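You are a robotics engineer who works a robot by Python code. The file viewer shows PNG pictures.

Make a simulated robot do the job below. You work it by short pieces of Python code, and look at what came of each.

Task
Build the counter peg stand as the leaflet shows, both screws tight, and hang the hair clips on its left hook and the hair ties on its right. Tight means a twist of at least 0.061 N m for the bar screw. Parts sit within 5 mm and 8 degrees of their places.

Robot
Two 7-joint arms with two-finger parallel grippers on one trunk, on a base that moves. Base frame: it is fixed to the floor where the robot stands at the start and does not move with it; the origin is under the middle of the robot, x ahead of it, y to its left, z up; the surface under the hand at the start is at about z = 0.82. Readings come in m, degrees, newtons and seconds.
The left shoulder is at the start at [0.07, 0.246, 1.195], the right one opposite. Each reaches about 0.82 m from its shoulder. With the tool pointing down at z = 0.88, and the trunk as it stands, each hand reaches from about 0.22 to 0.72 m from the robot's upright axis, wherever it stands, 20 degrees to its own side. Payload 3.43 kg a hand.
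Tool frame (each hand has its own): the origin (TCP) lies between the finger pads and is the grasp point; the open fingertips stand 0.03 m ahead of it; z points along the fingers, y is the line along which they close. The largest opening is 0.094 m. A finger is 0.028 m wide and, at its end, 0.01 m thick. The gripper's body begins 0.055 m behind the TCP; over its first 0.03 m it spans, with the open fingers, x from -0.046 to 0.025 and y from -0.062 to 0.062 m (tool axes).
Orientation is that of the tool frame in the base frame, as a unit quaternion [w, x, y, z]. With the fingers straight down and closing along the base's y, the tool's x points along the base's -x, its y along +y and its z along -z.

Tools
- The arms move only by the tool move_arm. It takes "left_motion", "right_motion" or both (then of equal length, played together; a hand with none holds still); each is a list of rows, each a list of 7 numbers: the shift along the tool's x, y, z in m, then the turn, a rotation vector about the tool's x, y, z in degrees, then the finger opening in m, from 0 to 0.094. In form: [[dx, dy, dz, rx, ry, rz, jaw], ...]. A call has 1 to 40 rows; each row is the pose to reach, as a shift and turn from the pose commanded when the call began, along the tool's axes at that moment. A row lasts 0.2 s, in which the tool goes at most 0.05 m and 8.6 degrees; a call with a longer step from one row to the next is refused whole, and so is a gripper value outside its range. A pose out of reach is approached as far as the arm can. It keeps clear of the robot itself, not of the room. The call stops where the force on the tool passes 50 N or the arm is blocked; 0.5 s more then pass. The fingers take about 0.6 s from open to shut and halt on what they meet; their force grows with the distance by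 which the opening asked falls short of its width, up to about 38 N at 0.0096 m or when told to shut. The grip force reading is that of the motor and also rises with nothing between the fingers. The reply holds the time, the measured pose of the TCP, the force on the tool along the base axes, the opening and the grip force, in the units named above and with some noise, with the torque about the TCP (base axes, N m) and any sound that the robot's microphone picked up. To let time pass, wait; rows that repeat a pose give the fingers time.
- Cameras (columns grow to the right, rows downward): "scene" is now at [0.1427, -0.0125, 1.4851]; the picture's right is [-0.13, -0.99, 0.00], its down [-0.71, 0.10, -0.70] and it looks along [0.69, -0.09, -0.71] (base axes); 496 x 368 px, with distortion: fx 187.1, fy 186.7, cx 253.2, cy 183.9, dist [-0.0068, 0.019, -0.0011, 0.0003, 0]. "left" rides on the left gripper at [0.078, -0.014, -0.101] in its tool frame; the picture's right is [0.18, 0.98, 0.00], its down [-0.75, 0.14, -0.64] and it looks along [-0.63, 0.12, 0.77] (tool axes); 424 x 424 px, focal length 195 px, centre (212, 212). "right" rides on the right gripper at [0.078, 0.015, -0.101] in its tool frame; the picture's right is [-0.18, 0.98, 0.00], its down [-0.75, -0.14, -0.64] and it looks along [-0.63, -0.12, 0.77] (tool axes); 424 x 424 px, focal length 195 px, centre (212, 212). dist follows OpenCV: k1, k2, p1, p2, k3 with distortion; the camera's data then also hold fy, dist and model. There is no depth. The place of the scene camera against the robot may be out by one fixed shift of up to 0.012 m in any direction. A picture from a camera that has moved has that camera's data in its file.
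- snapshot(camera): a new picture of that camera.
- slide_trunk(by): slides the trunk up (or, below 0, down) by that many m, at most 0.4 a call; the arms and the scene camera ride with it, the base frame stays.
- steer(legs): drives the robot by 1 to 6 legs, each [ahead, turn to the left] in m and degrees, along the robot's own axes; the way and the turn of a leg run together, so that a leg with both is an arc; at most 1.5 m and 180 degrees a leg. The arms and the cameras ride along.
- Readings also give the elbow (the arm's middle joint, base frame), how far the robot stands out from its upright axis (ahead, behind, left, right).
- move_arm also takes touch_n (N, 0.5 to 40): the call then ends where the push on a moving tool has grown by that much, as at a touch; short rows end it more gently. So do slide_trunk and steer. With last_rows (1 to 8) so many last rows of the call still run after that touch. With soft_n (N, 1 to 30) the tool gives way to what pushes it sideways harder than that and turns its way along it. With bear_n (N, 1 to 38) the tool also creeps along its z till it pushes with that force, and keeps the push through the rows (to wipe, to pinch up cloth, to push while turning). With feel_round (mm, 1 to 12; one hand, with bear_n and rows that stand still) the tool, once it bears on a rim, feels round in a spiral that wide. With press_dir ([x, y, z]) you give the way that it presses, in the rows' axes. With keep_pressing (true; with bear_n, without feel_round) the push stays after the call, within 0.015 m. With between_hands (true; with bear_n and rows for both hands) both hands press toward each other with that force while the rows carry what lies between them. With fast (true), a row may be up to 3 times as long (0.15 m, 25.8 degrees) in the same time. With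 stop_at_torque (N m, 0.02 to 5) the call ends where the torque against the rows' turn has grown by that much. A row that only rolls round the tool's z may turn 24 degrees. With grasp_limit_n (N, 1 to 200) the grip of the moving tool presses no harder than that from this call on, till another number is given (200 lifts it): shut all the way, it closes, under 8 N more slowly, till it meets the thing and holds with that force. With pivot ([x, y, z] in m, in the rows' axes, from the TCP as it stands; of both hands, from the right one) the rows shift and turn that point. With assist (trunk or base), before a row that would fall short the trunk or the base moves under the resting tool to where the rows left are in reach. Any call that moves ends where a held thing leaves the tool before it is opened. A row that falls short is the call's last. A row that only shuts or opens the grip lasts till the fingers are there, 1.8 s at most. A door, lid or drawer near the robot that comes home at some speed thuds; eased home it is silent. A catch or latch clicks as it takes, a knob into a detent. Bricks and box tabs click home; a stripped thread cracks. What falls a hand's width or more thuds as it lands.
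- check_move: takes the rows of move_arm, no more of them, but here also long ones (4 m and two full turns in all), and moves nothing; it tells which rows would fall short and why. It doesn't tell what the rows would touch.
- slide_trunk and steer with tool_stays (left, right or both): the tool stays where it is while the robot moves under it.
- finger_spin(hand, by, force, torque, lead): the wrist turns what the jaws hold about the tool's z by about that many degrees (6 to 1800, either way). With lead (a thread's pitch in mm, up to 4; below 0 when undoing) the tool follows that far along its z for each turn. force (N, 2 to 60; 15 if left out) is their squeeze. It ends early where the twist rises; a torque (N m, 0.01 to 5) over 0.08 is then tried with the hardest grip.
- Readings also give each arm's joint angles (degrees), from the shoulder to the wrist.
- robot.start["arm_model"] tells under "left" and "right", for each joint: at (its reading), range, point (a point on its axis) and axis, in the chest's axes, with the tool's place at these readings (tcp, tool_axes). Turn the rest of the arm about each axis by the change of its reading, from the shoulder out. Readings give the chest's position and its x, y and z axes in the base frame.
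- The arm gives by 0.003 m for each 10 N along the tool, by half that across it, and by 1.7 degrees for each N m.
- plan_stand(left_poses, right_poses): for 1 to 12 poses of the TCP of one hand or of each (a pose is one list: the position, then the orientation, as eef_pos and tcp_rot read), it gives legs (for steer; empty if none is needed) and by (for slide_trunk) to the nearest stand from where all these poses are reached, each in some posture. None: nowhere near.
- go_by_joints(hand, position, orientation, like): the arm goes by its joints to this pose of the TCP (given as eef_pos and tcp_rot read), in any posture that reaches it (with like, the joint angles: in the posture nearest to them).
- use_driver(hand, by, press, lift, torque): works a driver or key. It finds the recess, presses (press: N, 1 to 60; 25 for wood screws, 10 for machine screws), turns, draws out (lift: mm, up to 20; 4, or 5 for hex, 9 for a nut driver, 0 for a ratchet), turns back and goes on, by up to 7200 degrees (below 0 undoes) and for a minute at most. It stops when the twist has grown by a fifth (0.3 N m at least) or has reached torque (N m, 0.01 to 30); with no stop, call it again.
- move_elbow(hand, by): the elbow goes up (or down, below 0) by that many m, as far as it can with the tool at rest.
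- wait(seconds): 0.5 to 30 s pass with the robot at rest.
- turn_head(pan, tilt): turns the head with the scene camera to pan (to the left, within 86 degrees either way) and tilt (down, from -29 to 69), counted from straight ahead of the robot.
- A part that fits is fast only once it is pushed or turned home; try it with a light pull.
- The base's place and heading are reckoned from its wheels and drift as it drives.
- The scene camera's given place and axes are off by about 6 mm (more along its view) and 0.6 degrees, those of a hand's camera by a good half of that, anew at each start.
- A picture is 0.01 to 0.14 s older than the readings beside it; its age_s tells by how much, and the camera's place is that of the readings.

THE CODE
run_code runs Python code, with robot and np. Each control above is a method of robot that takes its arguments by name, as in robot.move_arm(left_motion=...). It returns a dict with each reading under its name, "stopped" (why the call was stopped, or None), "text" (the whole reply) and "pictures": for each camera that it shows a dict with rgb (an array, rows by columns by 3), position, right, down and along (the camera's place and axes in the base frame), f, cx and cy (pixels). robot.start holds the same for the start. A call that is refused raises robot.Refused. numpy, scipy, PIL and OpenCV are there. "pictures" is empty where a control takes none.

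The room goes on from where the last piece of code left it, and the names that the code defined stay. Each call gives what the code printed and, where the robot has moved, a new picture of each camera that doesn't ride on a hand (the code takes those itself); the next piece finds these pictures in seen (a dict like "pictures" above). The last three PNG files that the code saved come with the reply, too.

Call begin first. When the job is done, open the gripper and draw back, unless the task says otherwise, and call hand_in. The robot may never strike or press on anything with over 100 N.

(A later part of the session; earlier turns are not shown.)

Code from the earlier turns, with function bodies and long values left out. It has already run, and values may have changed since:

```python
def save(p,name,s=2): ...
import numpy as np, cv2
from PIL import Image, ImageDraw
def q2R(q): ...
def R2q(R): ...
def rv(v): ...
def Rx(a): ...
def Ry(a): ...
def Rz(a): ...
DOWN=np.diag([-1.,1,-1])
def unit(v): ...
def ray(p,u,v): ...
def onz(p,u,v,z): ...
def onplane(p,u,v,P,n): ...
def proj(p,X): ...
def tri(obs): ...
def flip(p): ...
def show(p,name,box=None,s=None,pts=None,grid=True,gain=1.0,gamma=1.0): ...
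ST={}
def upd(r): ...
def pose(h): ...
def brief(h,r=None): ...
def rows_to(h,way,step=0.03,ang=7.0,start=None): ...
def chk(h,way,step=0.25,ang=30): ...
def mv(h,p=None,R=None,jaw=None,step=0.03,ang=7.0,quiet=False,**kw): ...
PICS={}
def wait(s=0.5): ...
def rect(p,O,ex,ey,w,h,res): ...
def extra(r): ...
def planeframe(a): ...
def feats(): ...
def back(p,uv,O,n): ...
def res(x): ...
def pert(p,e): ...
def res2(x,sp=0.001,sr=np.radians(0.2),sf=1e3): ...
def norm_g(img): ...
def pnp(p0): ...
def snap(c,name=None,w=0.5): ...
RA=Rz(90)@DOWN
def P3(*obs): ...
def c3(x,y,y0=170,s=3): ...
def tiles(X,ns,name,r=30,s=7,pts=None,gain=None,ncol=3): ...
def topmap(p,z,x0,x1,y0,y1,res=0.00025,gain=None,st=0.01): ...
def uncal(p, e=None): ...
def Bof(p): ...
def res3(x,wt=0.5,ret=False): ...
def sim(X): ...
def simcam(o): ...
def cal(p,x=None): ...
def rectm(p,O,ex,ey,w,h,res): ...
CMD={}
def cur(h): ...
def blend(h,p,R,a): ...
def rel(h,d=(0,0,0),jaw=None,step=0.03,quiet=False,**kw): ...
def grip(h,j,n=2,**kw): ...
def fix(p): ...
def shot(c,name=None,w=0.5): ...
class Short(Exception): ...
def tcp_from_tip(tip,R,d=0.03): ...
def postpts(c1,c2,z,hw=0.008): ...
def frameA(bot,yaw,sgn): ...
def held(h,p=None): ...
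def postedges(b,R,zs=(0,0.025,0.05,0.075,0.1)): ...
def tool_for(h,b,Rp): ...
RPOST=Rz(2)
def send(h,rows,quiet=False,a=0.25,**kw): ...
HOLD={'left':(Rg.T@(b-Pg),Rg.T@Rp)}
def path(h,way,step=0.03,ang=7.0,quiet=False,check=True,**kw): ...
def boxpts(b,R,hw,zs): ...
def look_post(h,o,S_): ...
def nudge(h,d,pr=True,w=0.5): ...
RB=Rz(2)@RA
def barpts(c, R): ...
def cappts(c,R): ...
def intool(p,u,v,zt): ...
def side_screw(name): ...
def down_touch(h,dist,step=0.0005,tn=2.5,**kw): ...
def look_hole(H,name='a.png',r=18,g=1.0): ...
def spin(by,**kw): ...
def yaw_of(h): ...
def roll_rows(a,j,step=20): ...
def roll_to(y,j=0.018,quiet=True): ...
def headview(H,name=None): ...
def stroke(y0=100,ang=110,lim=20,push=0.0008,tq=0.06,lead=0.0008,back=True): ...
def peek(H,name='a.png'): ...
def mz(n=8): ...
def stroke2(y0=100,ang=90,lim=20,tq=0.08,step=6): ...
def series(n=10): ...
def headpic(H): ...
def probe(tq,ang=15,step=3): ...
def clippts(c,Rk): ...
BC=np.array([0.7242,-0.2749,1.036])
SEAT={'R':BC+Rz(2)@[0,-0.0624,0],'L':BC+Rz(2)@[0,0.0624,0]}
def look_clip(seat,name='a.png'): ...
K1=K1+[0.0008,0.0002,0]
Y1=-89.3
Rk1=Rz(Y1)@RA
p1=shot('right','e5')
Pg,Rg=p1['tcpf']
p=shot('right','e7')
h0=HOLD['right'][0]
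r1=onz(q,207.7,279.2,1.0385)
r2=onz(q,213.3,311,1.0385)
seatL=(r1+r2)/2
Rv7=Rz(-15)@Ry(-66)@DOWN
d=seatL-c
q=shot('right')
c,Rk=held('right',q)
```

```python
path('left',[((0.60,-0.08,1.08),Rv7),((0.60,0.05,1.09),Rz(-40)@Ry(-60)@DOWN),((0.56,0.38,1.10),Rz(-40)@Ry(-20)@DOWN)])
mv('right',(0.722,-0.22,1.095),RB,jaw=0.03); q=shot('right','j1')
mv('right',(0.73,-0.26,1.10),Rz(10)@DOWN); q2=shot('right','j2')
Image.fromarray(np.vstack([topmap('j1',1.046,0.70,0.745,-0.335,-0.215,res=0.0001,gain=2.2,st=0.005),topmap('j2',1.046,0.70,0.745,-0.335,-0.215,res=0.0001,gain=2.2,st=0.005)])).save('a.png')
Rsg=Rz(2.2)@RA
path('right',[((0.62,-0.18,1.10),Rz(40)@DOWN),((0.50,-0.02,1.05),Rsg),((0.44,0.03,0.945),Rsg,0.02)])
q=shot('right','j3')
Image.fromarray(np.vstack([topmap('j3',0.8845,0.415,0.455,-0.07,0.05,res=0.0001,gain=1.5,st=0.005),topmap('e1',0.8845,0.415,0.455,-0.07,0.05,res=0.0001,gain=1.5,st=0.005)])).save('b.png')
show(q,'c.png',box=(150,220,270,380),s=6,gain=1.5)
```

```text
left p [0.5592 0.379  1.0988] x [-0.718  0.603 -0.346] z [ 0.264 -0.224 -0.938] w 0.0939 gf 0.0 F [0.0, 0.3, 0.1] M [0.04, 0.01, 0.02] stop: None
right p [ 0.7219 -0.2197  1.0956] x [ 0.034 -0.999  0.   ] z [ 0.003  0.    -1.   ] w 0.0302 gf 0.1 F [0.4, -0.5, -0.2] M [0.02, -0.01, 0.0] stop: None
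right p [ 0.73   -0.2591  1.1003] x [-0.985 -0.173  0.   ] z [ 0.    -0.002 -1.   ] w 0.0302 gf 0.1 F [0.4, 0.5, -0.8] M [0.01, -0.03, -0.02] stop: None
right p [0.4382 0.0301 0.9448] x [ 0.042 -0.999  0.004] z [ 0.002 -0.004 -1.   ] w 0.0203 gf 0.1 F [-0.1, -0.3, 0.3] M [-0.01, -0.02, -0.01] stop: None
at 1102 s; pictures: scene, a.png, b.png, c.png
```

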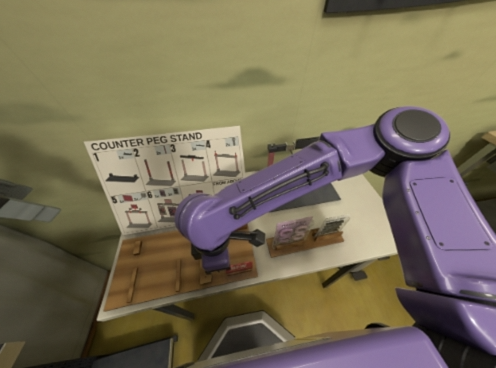

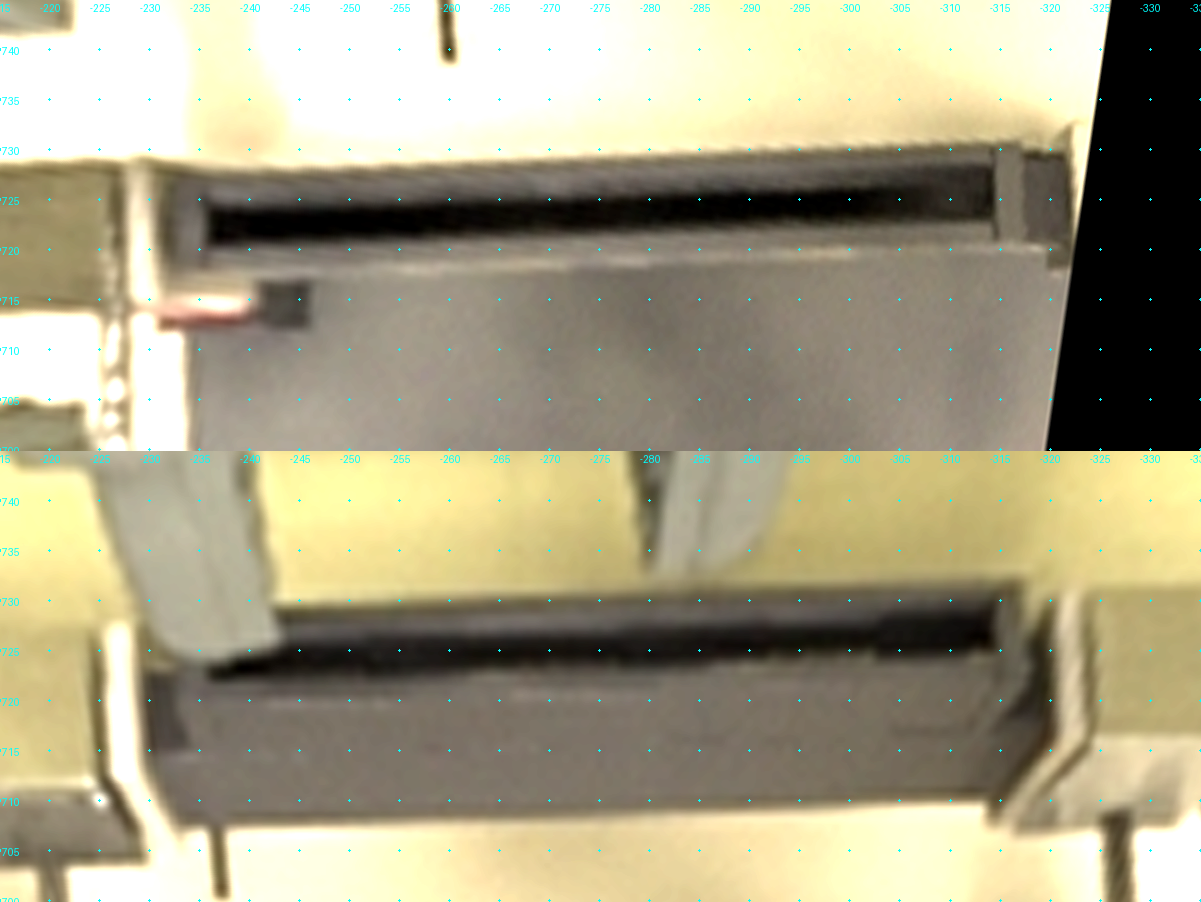

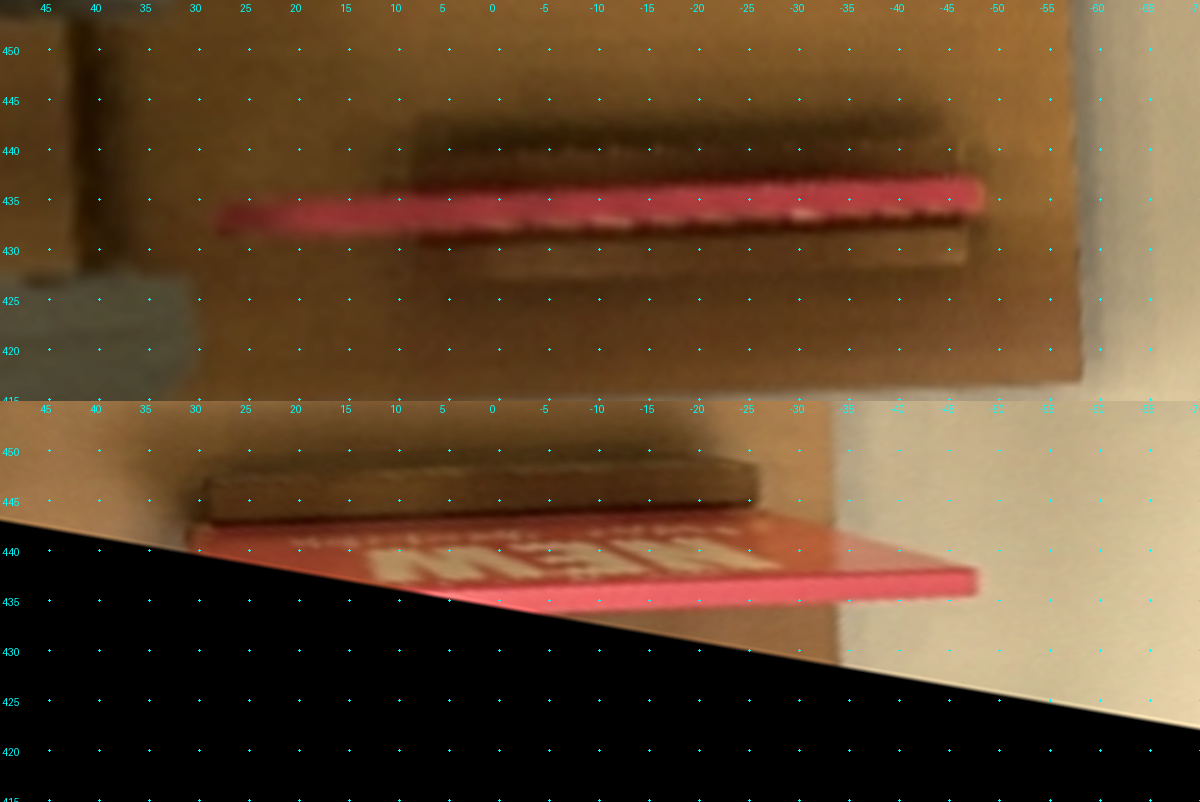

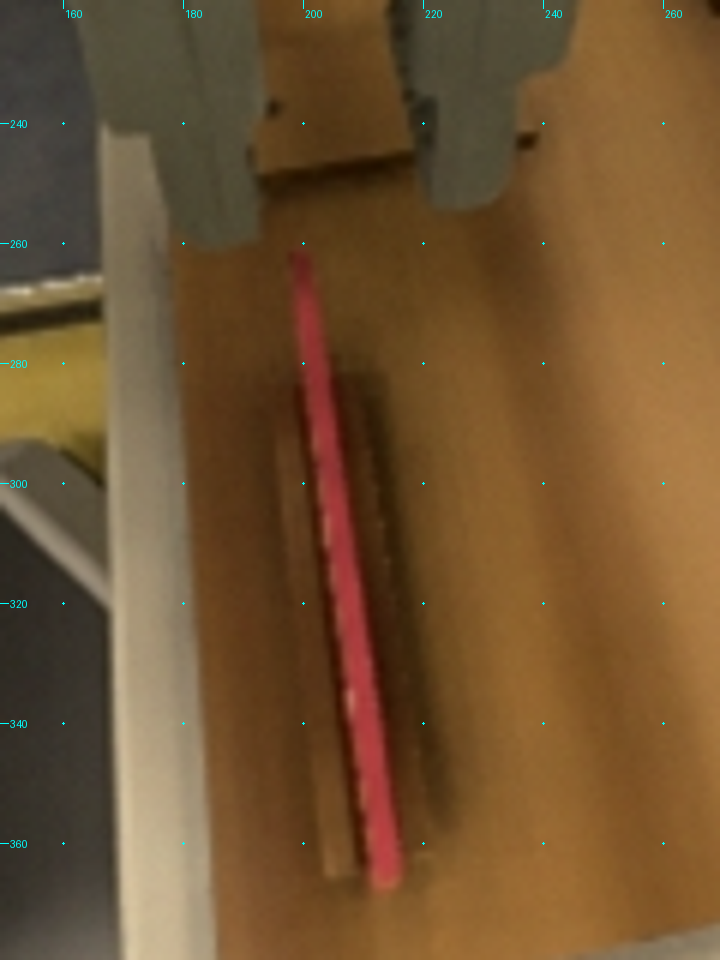

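```python
SG=np.array([0.4345,-0.0101,0.8845]); Rsg=RB
mv('right',(SG[0],SG[1],0.93),Rsg,step=0.015)
mv('right',(SG[0],SG[1],0.894),Rsg,step=0.004,touch_n=3)
grip('right',0.0,n=1,grasp_limit_n=20)
p1=shot('right','j4'); Pg,Rg=p1['tcpf']
h0=Rg.T@(SG-Pg); print(h0); h0[1]=0; HOLD['right']=(h0,RA.T)
rel('right',(0,0,0.025),step=0.003)
def signpts(c,Rk): return [c+Rk@[sx*0.0015,sy*0.038,z] for sx in(1,-1) for sy in(1,-1) for z in(0,-0.0565)]
p=shot('right','j5'); brief('right'); show(p,'a.png',box=(170,200,250,320),s=8,gain=1.6,pts=signpts(*held('right',p)))
```

```text
right p [ 0.4345 -0.0099  0.9291] x [ 0.031 -1.     0.   ] z [ 0.003  0.    -1.   ] w 0.0203 gf 0.0 F [0.5, -0.3, 0.3] M [0.0, 0.01, 0.04] stop: None
right p [ 0.4342 -0.0116  0.8926] x [ 0.031 -1.     0.   ] z [ 0.003  0.    -1.   ] w 0.0203 gf 0.1 F [0.6, -1.1, -0.2] M [0.01, 0.01, 0.03] stop: None
right p [ 0.4336 -0.0117  0.8938] x [ 0.031 -1.     0.001] z [ 0.001 -0.001 -1.   ] w 0.0017 gf 35.3 F [0.9, -0.2, 0.4] M [-0.02, 0.03, 0.04] stop: None
[-0.0009 -0.0007  0.0094]
right p [ 0.4342 -0.0103  0.9176] x [ 0.031 -1.     0.001] z [ 0.001 -0.001 -1.   ] w 0.0022 gf 20.4 F [-0.2, -0.4, -0.2] M [-0.04, 0.02, -0.03] stop: None
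right p [ 0.4344 -0.0102  0.9175] x [ 0.031 -1.     0.001] z [ 0.001 -0.001 -1.   ] w 0.0022 gf 20.5 F [0.3, -0.2, 0.0] M [-0.03, 0.03, 0.03] stop: None
at 1110 s; pictures: scene, a.png
```

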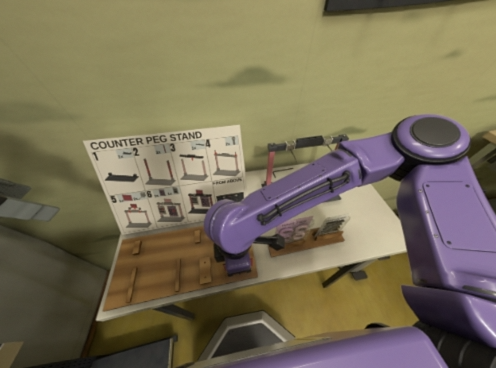

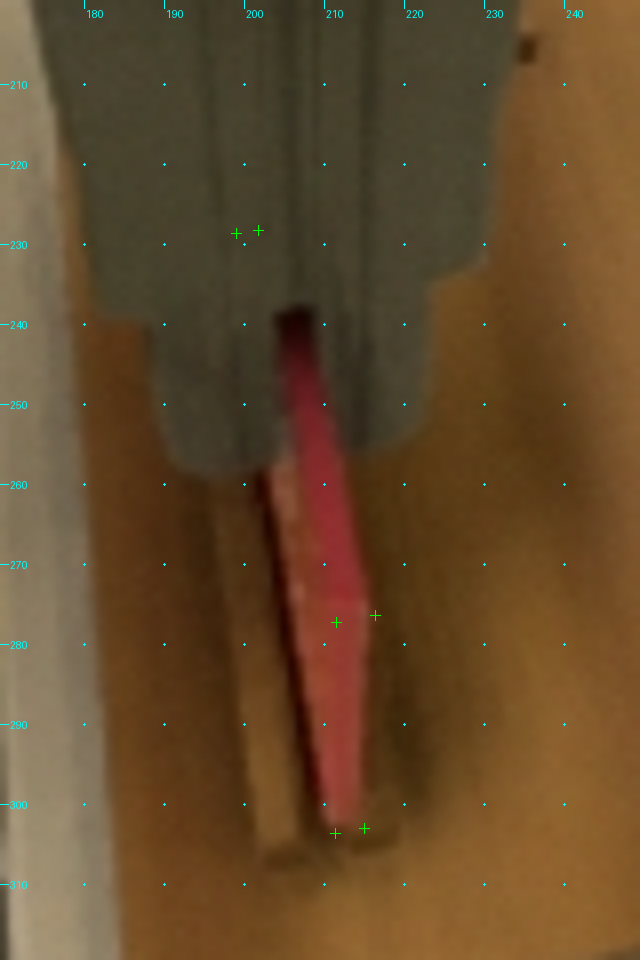

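```python
HOLD['right'][0][0]=-0.0016
SLOT=np.array([0.7235,-0.2751,1.046])
rel('right',(0,0,0.13),step=0.012)
path('right',[((0.56,-0.12,1.12),RB),((0.64,-0.26,1.13),RB),tool_for('right',SLOT+[0,0,0.0565+0.014],RPOST),tool_for('right',SLOT+[0,0,0.0565+0.004],RPOST)],step=0.015)
print(ST['right_elbow'])
Rv8=Rz(-25)@Ry(-66)@DOWN
path('left',[((0.60,0.05,1.09),Rz(-40)@Ry(-60)@DOWN),((0.59,-0.10,1.085),Rv8),((0.595,-0.225,1.075),Rv8)])
def look_sign():
    q=shot('right','n1'); p=shot('left','n2'); c,Rk=held('right',q); print('sign top',c,ST['right_contact_force'],ST['right_moment'])
    show(q,'a.png',box=(185,260,240,330),s=10,gain=2.2,pts=[SLOT+Rz(2)@[0,-0.0394,0]])
    u,v=proj(p,SLOT); show(p,'b.png',box=(u-50,v-25,u+50,v+20),s=12,gain=1.2,grid=False,pts=[SLOT+Rz(2)@[0,s*0.0394,0] for s in(1,-1)])
look_sign()
```

```text
right p [ 0.4335 -0.0115  1.0487] x [ 0.031 -1.     0.001] z [ 0.001 -0.001 -1.   ] w 0.0022 gf 19.5 F [-0.3, -0.1, -0.4] M [-0.01, 0.0, 0.03] stop: None
right p [ 0.723  -0.2754  1.1154] x [ 0.031 -1.     0.   ] z [ 0.003  0.    -1.   ] w 0.0022 gf 20.1 F [0.8, -0.6, 0.0] M [-0.02, 0.01, 0.01] stop: None
[0.4301, -0.4102, 1.2097]
left p [ 0.5951 -0.2256  1.0721] x [-0.369  0.172 -0.914] z [ 0.829 -0.384 -0.407] w 0.0939 gf 0.0 F [0.6, 0.5, -0.1] M [-0.03, -0.01, -0.02] stop: None
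sign top [ 0.7234 -0.2742  1.1062] [-0.2, -0.5, -0.3] [-0.02, -0.02, 0.01]
at 1125 s; pictures: scene, a.png, b.png
```

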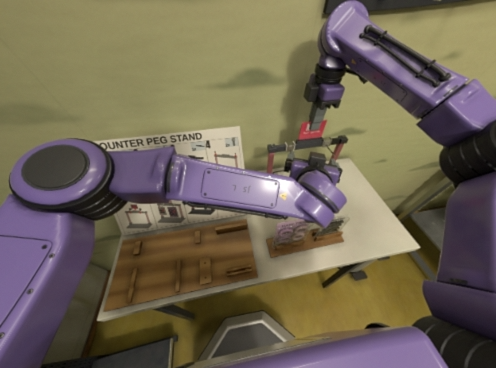

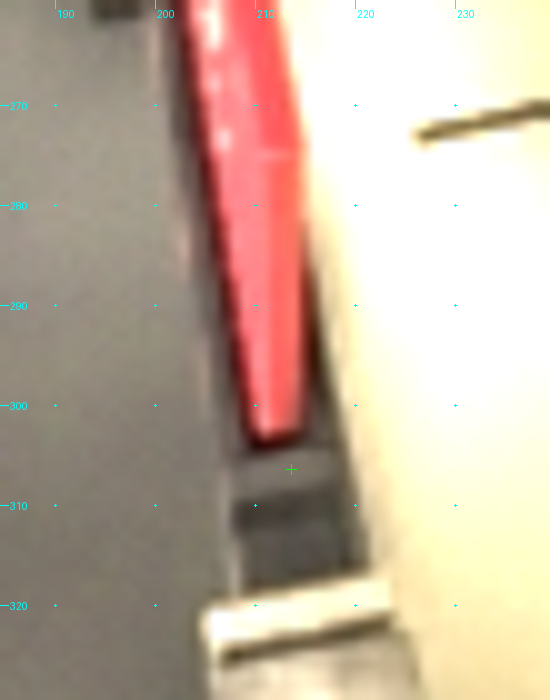

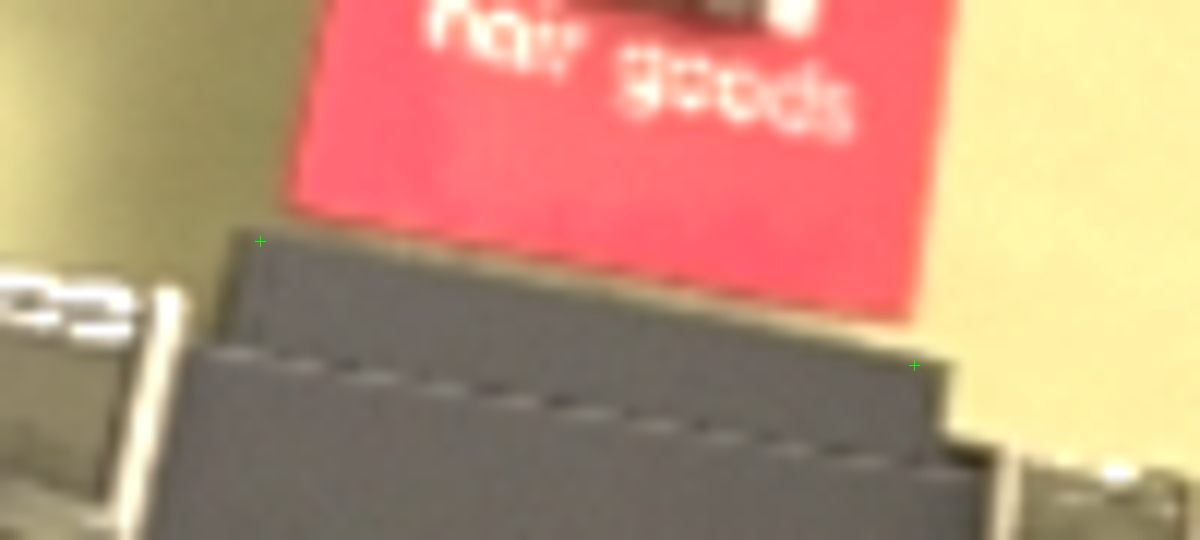

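```python
nudge('right',(0,0.0003,0))
r=down_touch('right',0.02,step=0.0006,tn=3)
for i in range(4):
    F=nudge('right',(0,0,-0.001))
    if F[2]>6: break
look_sign()
```

```text
[ 0.7231 -0.2754  1.1156] [-0.3, -0.1, 0.5] [0.03, 0.04, 0.02] 0.0022 
right p [ 0.725  -0.2753  1.1011] x [ 0.031 -1.     0.001] z [ 0.001 -0.001 -1.   ] w 0.0022 gf 19.8 F [0.8, 1.4, 0.8] M [0.01, -0.02, 0.01] stop: stopped in row 28 (right hand): the force on the tool changed by as much as was asked; the commanded pose now lies on the row's line, as far along as the tool got
  >> stopped in row 28 (right hand): the force on the tool changed by as much as was asked; the commanded pose now lies on the row's line, as far along as the tool got
[ 0.7248 -0.2754  1.1011] [-0.6, -0.3, 2.4] [0.04, -0.01, -0.01] 0.0022 
[ 0.7246 -0.2753  1.101 ] [0.5, 0.5, 4.7] [0.02, -0.03, 0.01] 0.0022 
[ 0.7235 -0.2755  1.101 ] [0.7, -1.0, 5.6] [0.0, -0.03, 0.01] 0.0022 
[ 0.7239 -0.2755  1.101 ] [0.4, -0.3, 8.1] [-0.02, 0.01, 0.02] 0.0022 
sign top [ 0.7235 -0.2738  1.0912] [0.8, -0.1, 7.7] [-0.02, -0.01, 0.0]
at 1137 s; pictures: scene, a.png, b.png
```

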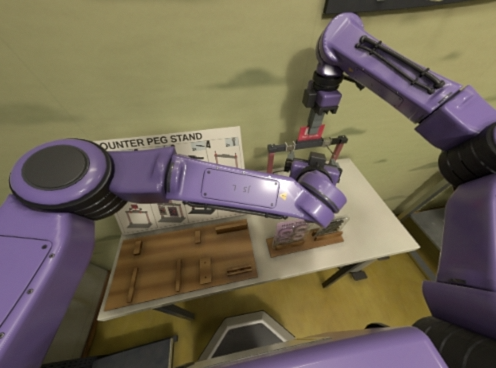

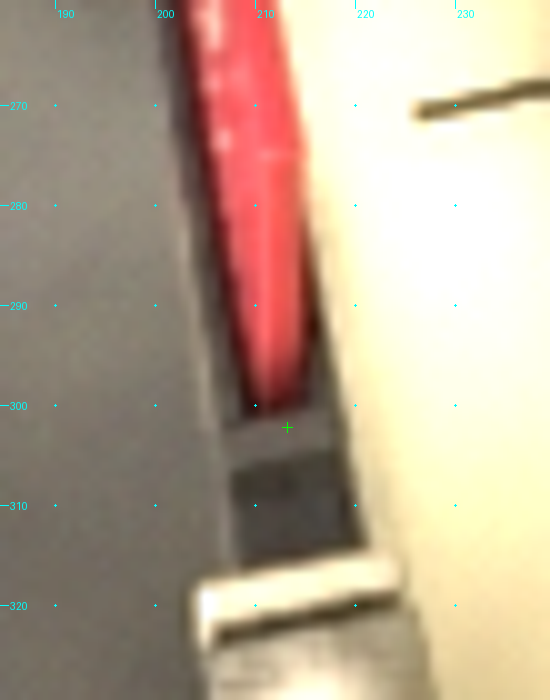

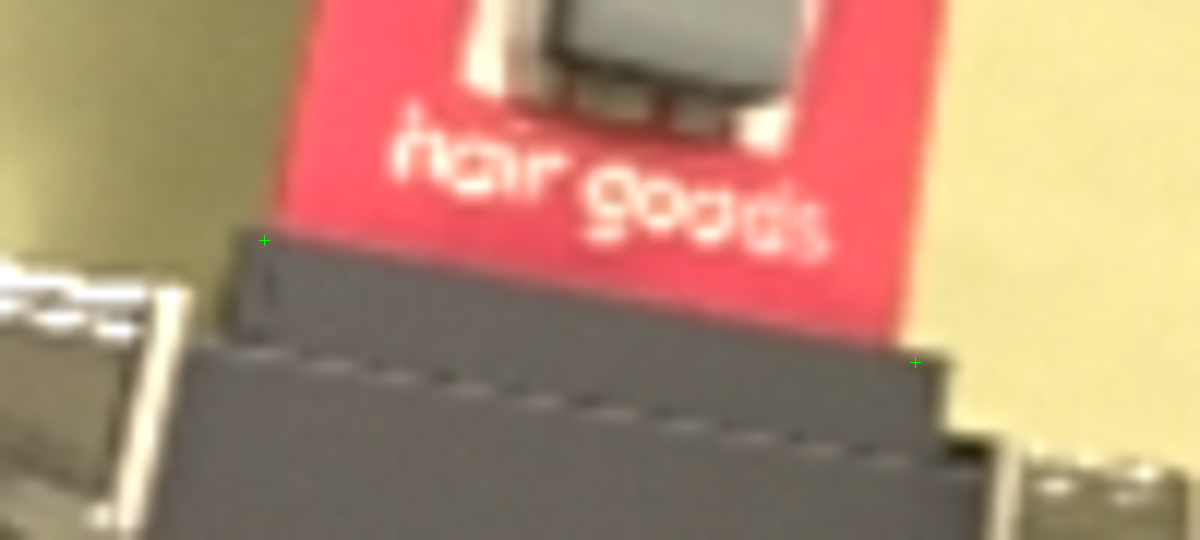

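```python
nudge('right',(0,0,0.003))
grip('right',0.02,n=2); CMD['right']=pose('right')
rel('right',(0,0,0.03),step=0.007)
path('right',[((0.66,-0.275,1.135),RB),((0.60,-0.36,1.12),RB)],step=0.02)
p=shot('left','r1')
mv('left',(0.59,-0.12,1.075),Rz(-45)@Ry(-60)@DOWN); p2=shot('left','r2')
show(p,'a.png',box=(100,200,340,340),s=5,gain=1.1)
show(p2,'b.png',box=(100,200,340,340),s=5,gain=1.1)
path('left',[((0.60,0.05,1.09),Rz(-40)@Ry(-60)@DOWN),((0.56,0.35,1.10),Rz(-40)@Ry(-20)@DOWN)])
mv('right',(0.655,-0.345,1.085),Rz(80)@Ry(-5)@DOWN,jaw=0.05); q=shot('right','r3')
show(q,'c.png',box=(120,180,320,340),s=6,gain=1.6)
```

```text
[ 0.7238 -0.276   1.1011] [0.6, -0.3, 2.7] [0.0, 0.02, 0.05] 0.0022 
right p [ 0.7233 -0.2765  1.0991] x [ 0.034 -0.999  0.   ] z [ 0.003  0.    -1.   ] w 0.0201 gf 0.1 F [0.3, 0.2, -0.2] M [-0.01, -0.03, -0.02] stop: None
right p [ 0.7247 -0.2765  1.13  ] x [ 0.034 -0.999  0.   ] z [ 0.003  0.    -1.   ] w 0.0201 gf 0.1 F [0.1, 0.2, 0.0] M [0.0, 0.03, 0.02] stop: None
right p [ 0.6018 -0.3589  1.119 ] x [ 0.034 -0.999 -0.001] z [-0.004  0.001 -1.   ] w 0.0201 gf 0.1 F [0.2, -0.4, -0.3] M [-0.04, -0.01, -0.01] stop: None
left p [ 0.5881 -0.1183  1.0732] x [-0.346  0.353 -0.869] z [ 0.614 -0.616 -0.494] w 0.0939 gf 0.1 F [-0.5, 0.9, 0.4] M [0.02, -0.04, 0.02] stop: None
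left p [0.5605 0.3504 1.0995] x [-0.72   0.605 -0.342] z [ 0.262 -0.219 -0.94 ] w 0.0939 gf 0.0 F [0.1, 0.2, -0.1] M [0.01, 0.01, -0.01] stop: None
right p [ 0.6566 -0.3451  1.0851] x [-0.166 -0.983 -0.083] z [ 0.006  0.083 -0.997] w 0.0499 gf 0.0 F [0.8, -0.1, 0.0] M [-0.01, 0.02, -0.02] stop: None
at 1151 s; pictures: scene, a.png, b.png, c.png
```

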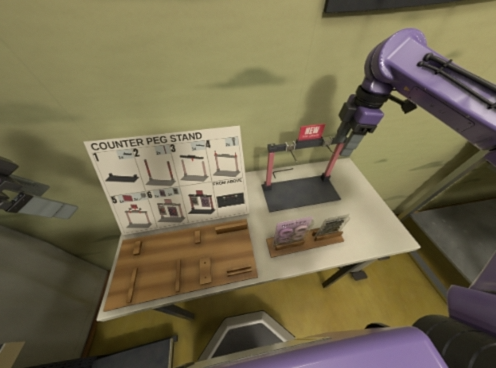

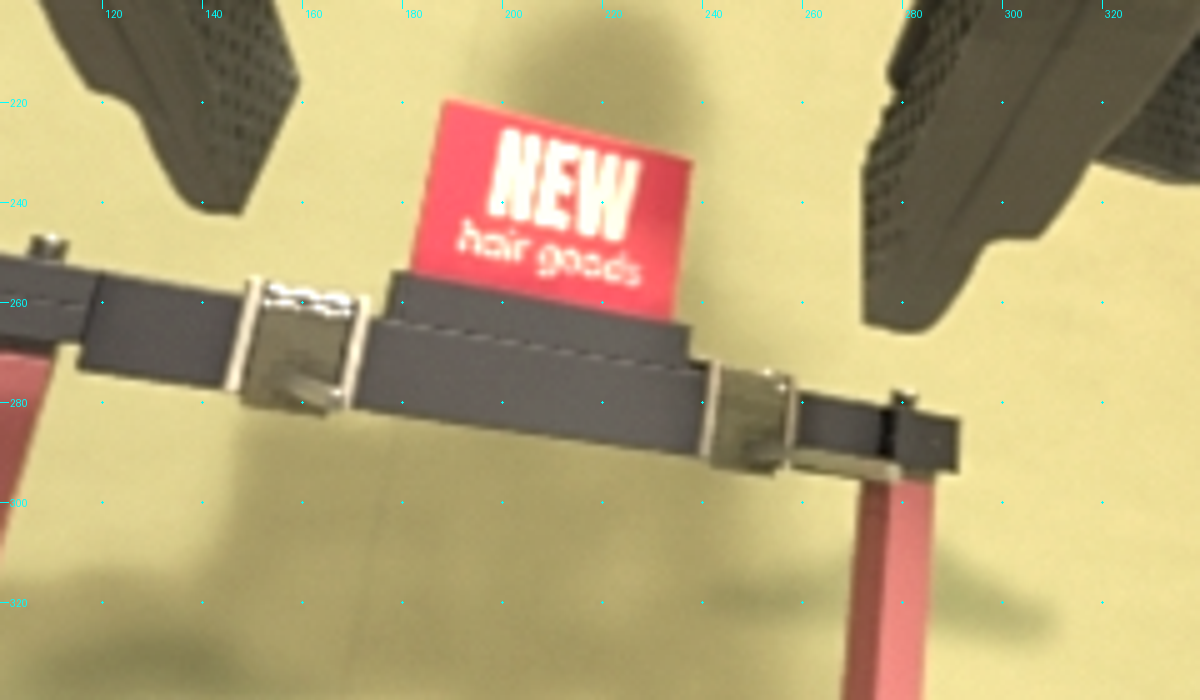

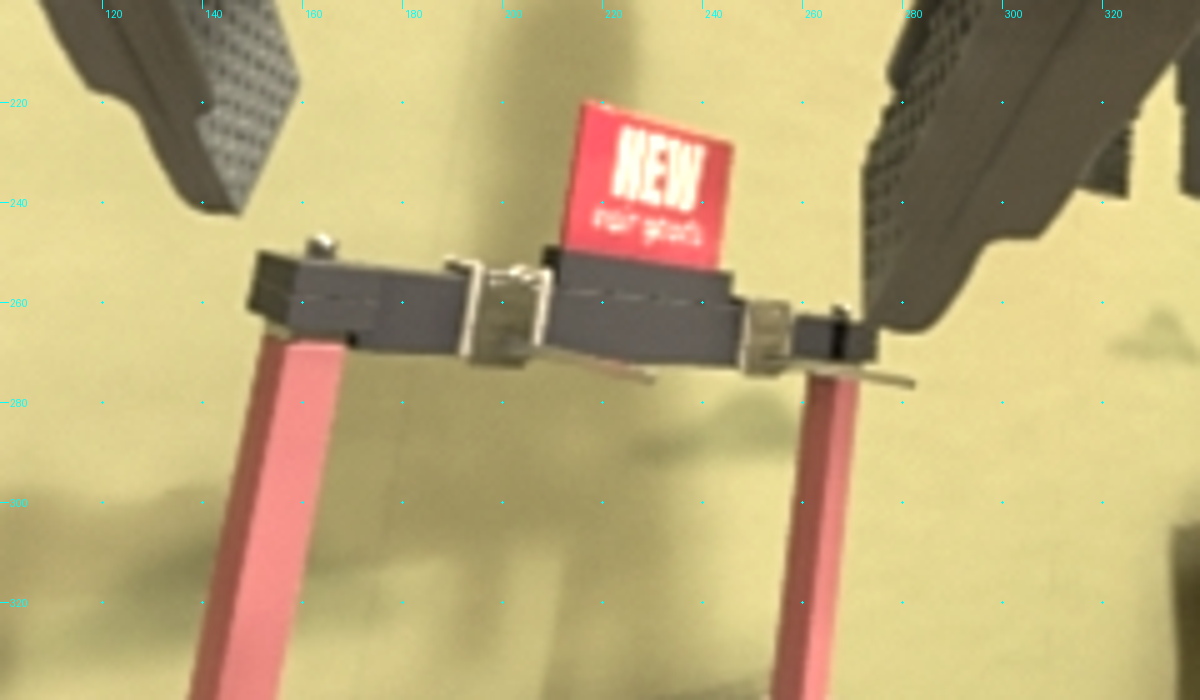

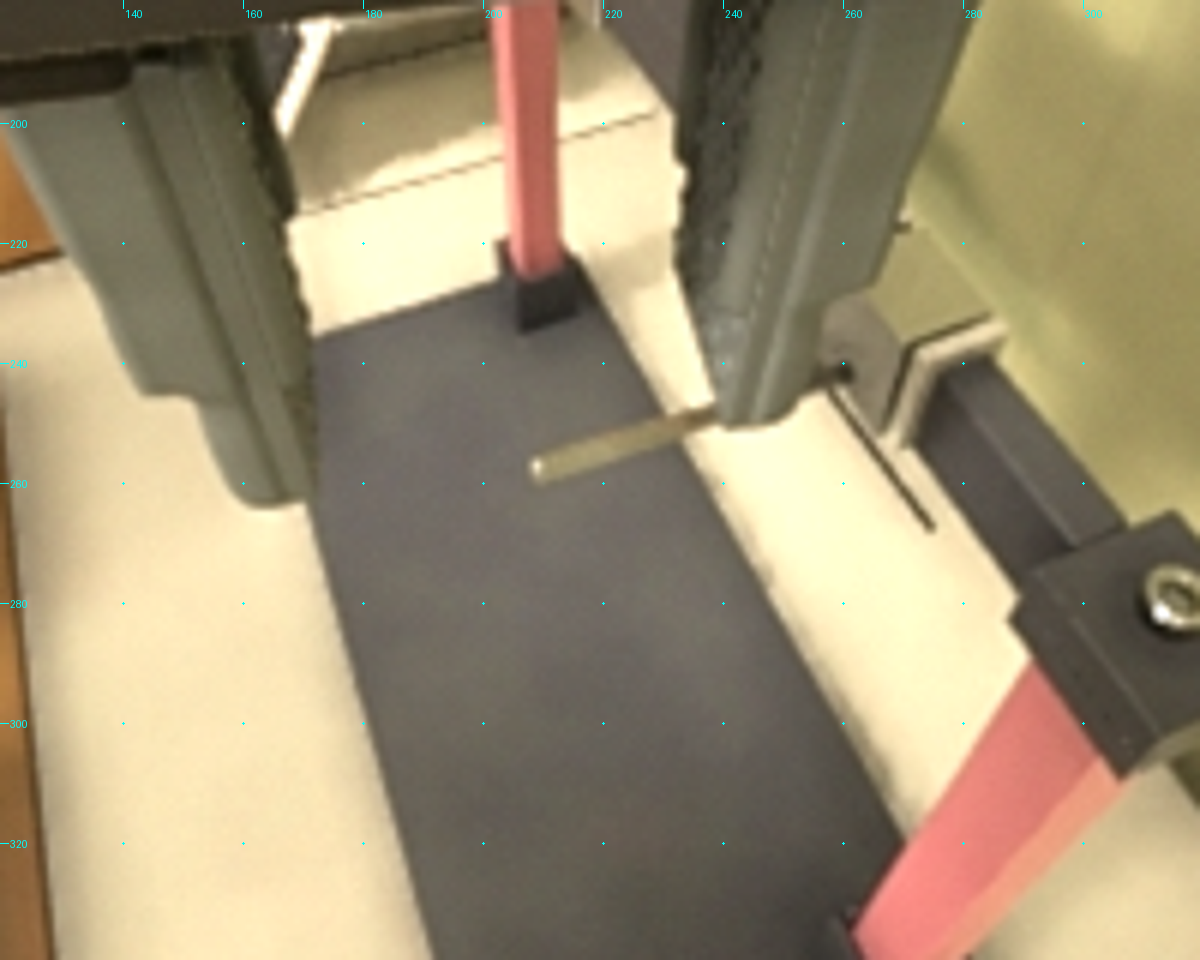

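```python
TR=P3(('r1',278.5,293.7),('r2',282.3,276.5),('r3',208.5,257.7)); print('right tip',TR,'root',P3(('r1',251,289.5),('r2',253.5,271.5),('r3',259,241.7)))
mv('right',(0.645,-0.215,1.085),Rz(80)@Ry(-5)@DOWN); q=shot('right','r4')
show(q,'a.png',box=(170,210,300,290),s=8,gain=1.6)
path('right',[((0.56,-0.24,1.07),RA),((0.50,-0.27,1.02),RA)]); shot('right','pk1')
mv('right',(0.50,-0.14,1.04),RA); shot('right','pk2')
show(PICS['pk1'],'b.png',box=(140,170,280,380),s=5,gain=1.5)
show(PICS['pk2'],'c.png',box=(140,200,280,410),s=5,gain=1.5)
```

```text
right tip (array([ 0.6598, -0.3386,  1.0235]), [0.74, 1.07, 0.59]) root (array([ 0.7151, -0.3372,  1.0194]), [1.08, 0.72, 0.95])
right p [ 0.6446 -0.2156  1.0871] x [-0.168 -0.982 -0.086] z [ 0.009  0.086 -0.996] w 0.0499 gf 0.1 F [1.0, 0.0, -0.5] M [-0.01, -0.01, 0.04] stop: None
right p [ 0.5009 -0.2693  1.0215] x [ 0.    -1.    -0.001] z [ 0.004  0.001 -1.   ] w 0.0499 gf 0.1 F [0.2, 0.6, -0.5] M [0.02, -0.01, -0.01] stop: None
right p [ 0.4979 -0.141   1.0392] x [-0.003 -1.     0.001] z [ 0.001 -0.001 -1.   ] w 0.0499 gf 0.0 F [0.2, -0.2, 0.3] M [0.01, -0.01, -0.01] stop: None
at 1157 s; pictures: scene, a.png, b.png, c.png
```

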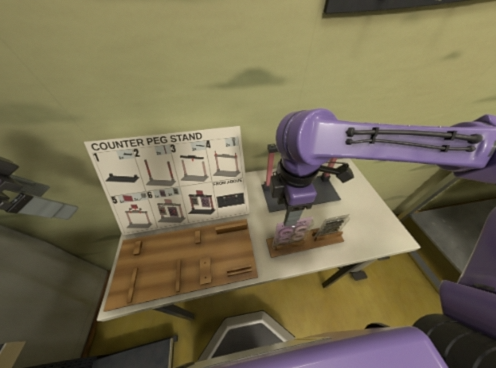

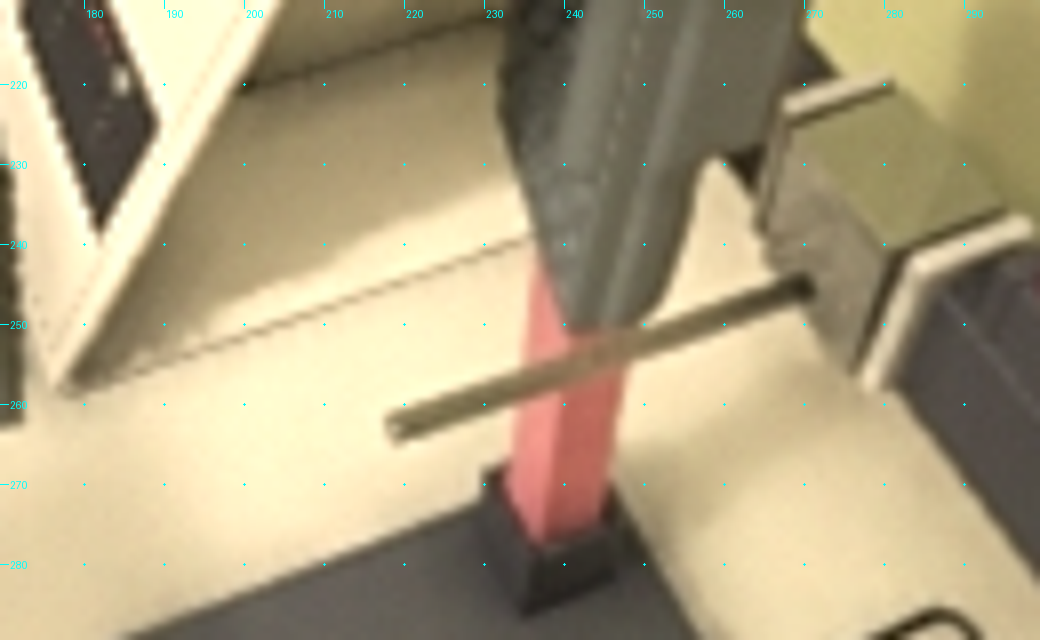

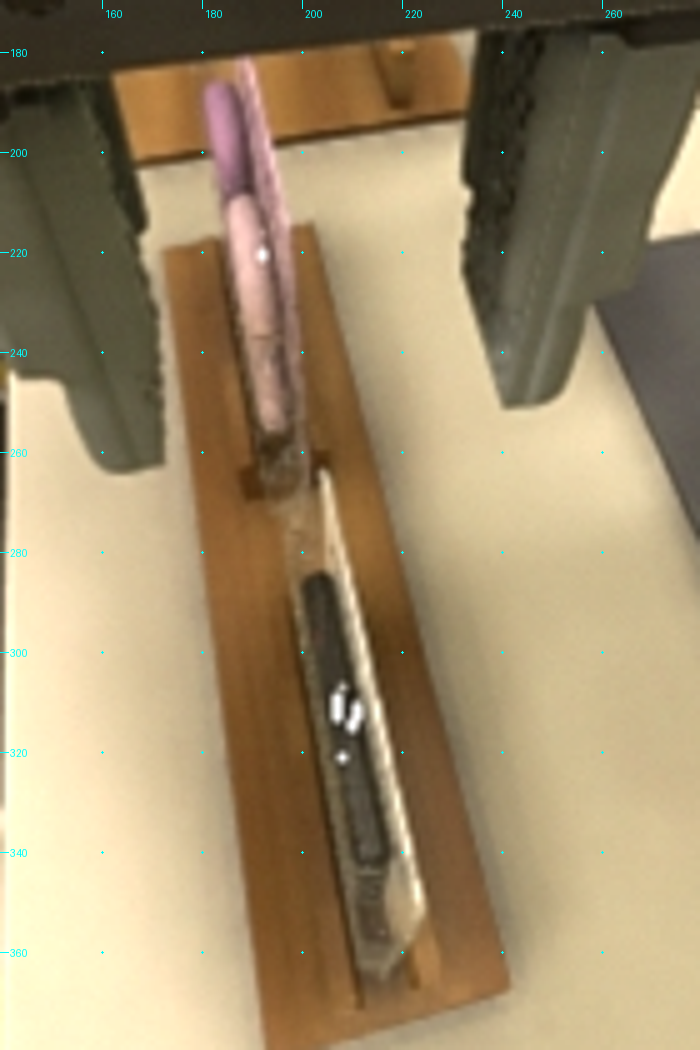

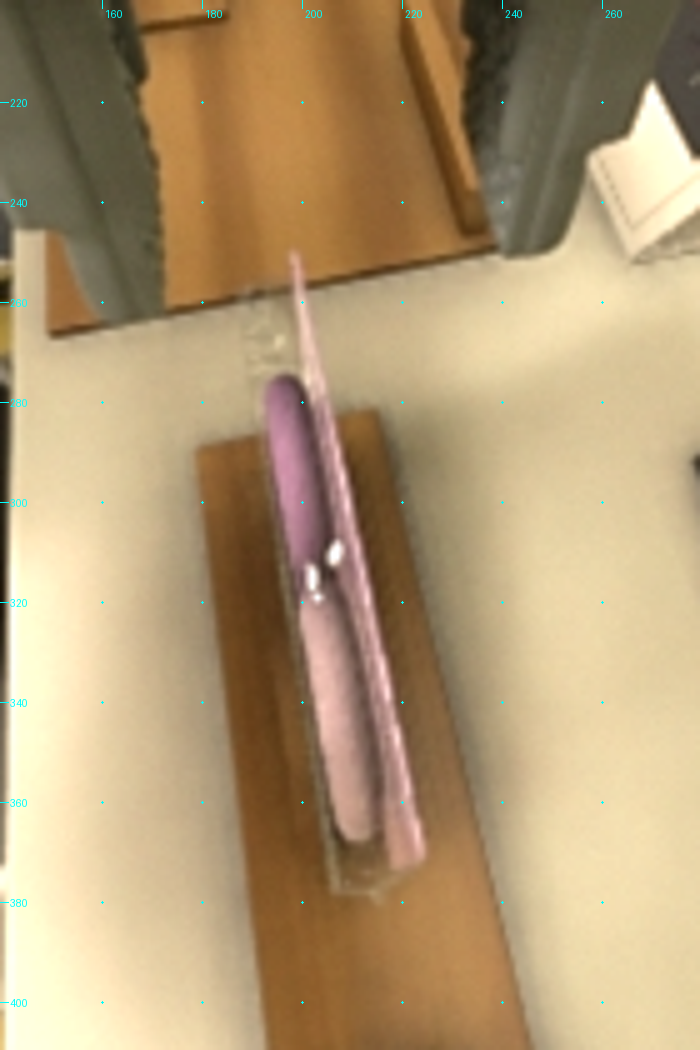

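```python
TL=P3(('r1',165.5,278.5),('r2',230,275.3),('r4',218.3,262.7)); print('left tip',TL)
print('clips TL',P3(('p1',141.5,311),('g1',210.5,241.5),('pk1',204,263)))
print('clips TR',P3(('p1',213,295),('g1',259.5,233.3),('pk1',224,351)))
print('ties TR',P3(('p1',85,307),('g1',177.5,233),('pk2',224,370)))
print('ties TL',P3(('g1',99,246),('pk2',198.5,250)))
def frontmap(p,x,y0,y1,z0,z1,res=0.00015,gain=None,st=0.01,yaw=2):
    p=PICS[p] if isinstance(p,str) else p
    g=gain if gain else (1.5 if p['cam']=='right' else 1.0)
    ex_=Rz(yaw)@[0,-1,0]; O_=np.array([x,(y0+y1)/2,z1])-ex_*(y1-y0)/2
    a=rect(p,O_,ex_,(0,0,-1),y1-y0,z1-z0,res); im=Image.fromarray(np.clip(a*g,0,255).astype(np.uint8)); d=ImageDraw.Draw(im)
    for z in np.arange(np.ceil(z0/st)*st,z1,st):
        Y=(z1-z)/res; d.text((2,Y-5),'%d'%round(z*1000),fill=(0,255,255))
        for y in np.arange(np.ceil(y0/st)*st,y1,st):
            X=(y1-y)/res; d.point([(X,Y),(X+1,Y),(X,Y+1),(X-1,Y),(X,Y-1)],fill=(0,255,255))
    for y in np.arange(np.ceil(y0/st)*st,y1,st): d.text(((y1-y)/res-10,2),'%d'%round(y*1000),fill=(0,255,255))
    return np.array(im)
Image.fromarray(np.hstack([frontmap('g1',0.5025,-0.345,-0.255,0.87,0.955),frontmap('p1',0.5025,-0.345,-0.255,0.87,0.955)])).save('a.png')
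Rf=Rz(-35)@Ry(-50)@DOWN
mv('right',(0.56,-0.42,1.08),RA)
r=chk('left',[((0.52,0.1,1.06),Rz(-50)@Ry(-40)@DOWN),((0.46,-0.11,1.02),Rz(-45)@Ry(-50)@DOWN),((0.455,-0.24,1.01),Rz(-45)@Ry(-50)@DOWN)],step=0.05)
```

```text
left tip (array([ 0.6556, -0.2144,  1.0223]), [1.14, 0.96, 0.61])
clips TL (array([ 0.5003, -0.264 ,  0.9449]), [0.72, 1.81, 1.12])
clips TR (array([ 0.5039, -0.3374,  0.9437]), [0.39, 1.08, 0.94])
ties TR (array([ 0.4993, -0.2205,  0.969 ]), [0.85, 1.24, 0.45])
ties TL (array([ 0.4941, -0.1235,  0.9705]), [1.43, 1.43])
right p [ 0.5605 -0.4191  1.0802] x [ 0.    -1.    -0.001] z [ 0.001  0.001 -1.   ] w 0.0499 gf 0.0 F [0.2, -0.4, -0.3] M [0.0, 0.0, 0.01] stop: None
left hand would fall short: row 6, 7, 8, 9, 10 (row 6: joint 4 at its end (1 is at the shoulder); short by 0.01 m and 1.0 degrees; the last pose is in reach with the trunk moved by -0.05 m; with assist the robot looks for a place from which the rows are in reach)
at 1160 s; pictures: scene, a.png
```

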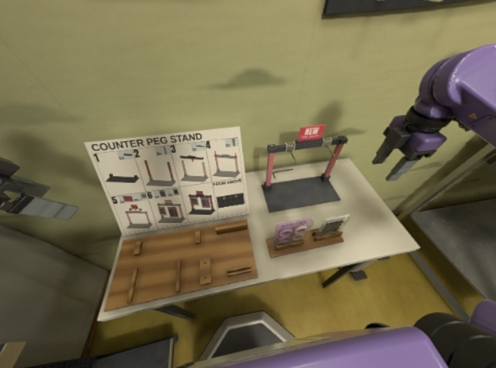

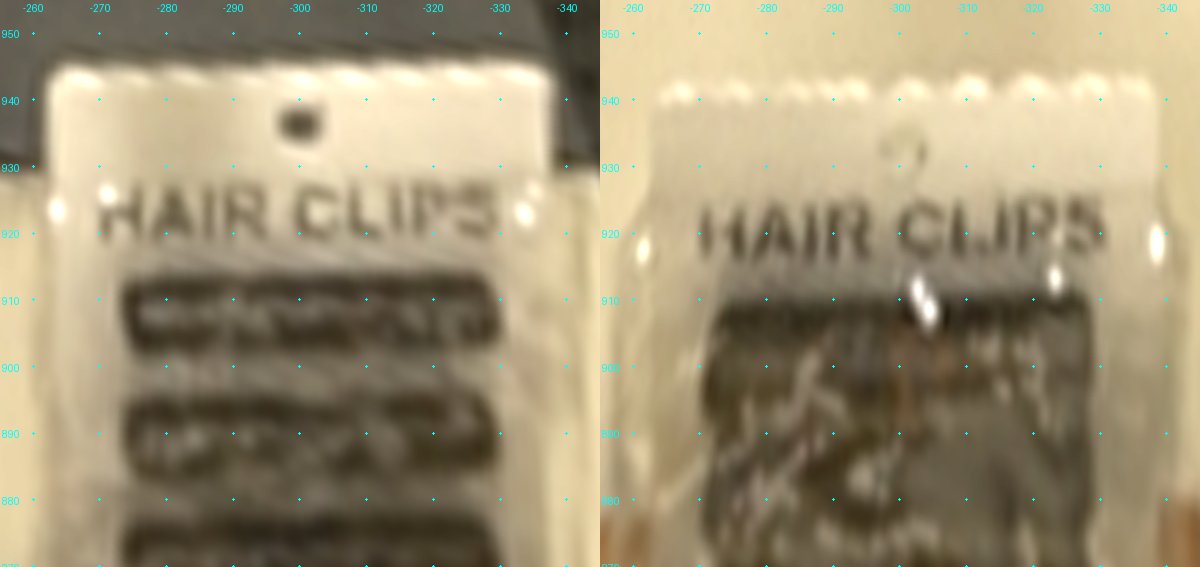

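```python
path('right',[((0.56,-0.3,1.08),Rz(40)@DOWN),((0.52,-0.17,1.05),Rz(10)@Ry(-12)@DOWN,0.094)])
q=shot('right','pk3')
Image.fromarray(np.hstack([frontmap('g1',0.497,-0.23,-0.115,0.90,0.98,res=0.0002),frontmap('pk3',0.497,-0.23,-0.115,0.90,0.98,res=0.0002)])).save('a.png')
cTL=np.array([0.5006,-0.2637,0.9443]); cTR=np.array([0.5036,-0.3375,0.9443])
gC=(cTL+cTR)/2+Rz(2.2)@[0,0.0215,0]
path('right',[((0.52,-0.25,1.05),Rz(50)@DOWN,0.014),((gC[0],gC[1],1.03),RB),((gC[0],gC[1],0.985),RB)])
q=shot('right','pk4'); show(q,'b.png',box=(170,220,250,350),s=8,gain=1.5,pts=[cTL,cTR,gC])
```

```text
right p [ 0.5201 -0.1705  1.0493] x [-0.964 -0.169 -0.204] z [ 0.201  0.035 -0.979] w 0.0937 gf 0.0 F [0.2, 0.0, 0.2] M [0.0, 0.0, 0.02] stop: None
right p [ 0.501  -0.279   0.9858] x [ 0.037 -0.999 -0.003] z [-0.     0.003 -1.   ] w 0.0139 gf 0.0 F [-0.4, -0.5, -0.4] M [0.0, 0.01, -0.02] stop: None
at 1168 s; pictures: scene, a.png, b.png
```

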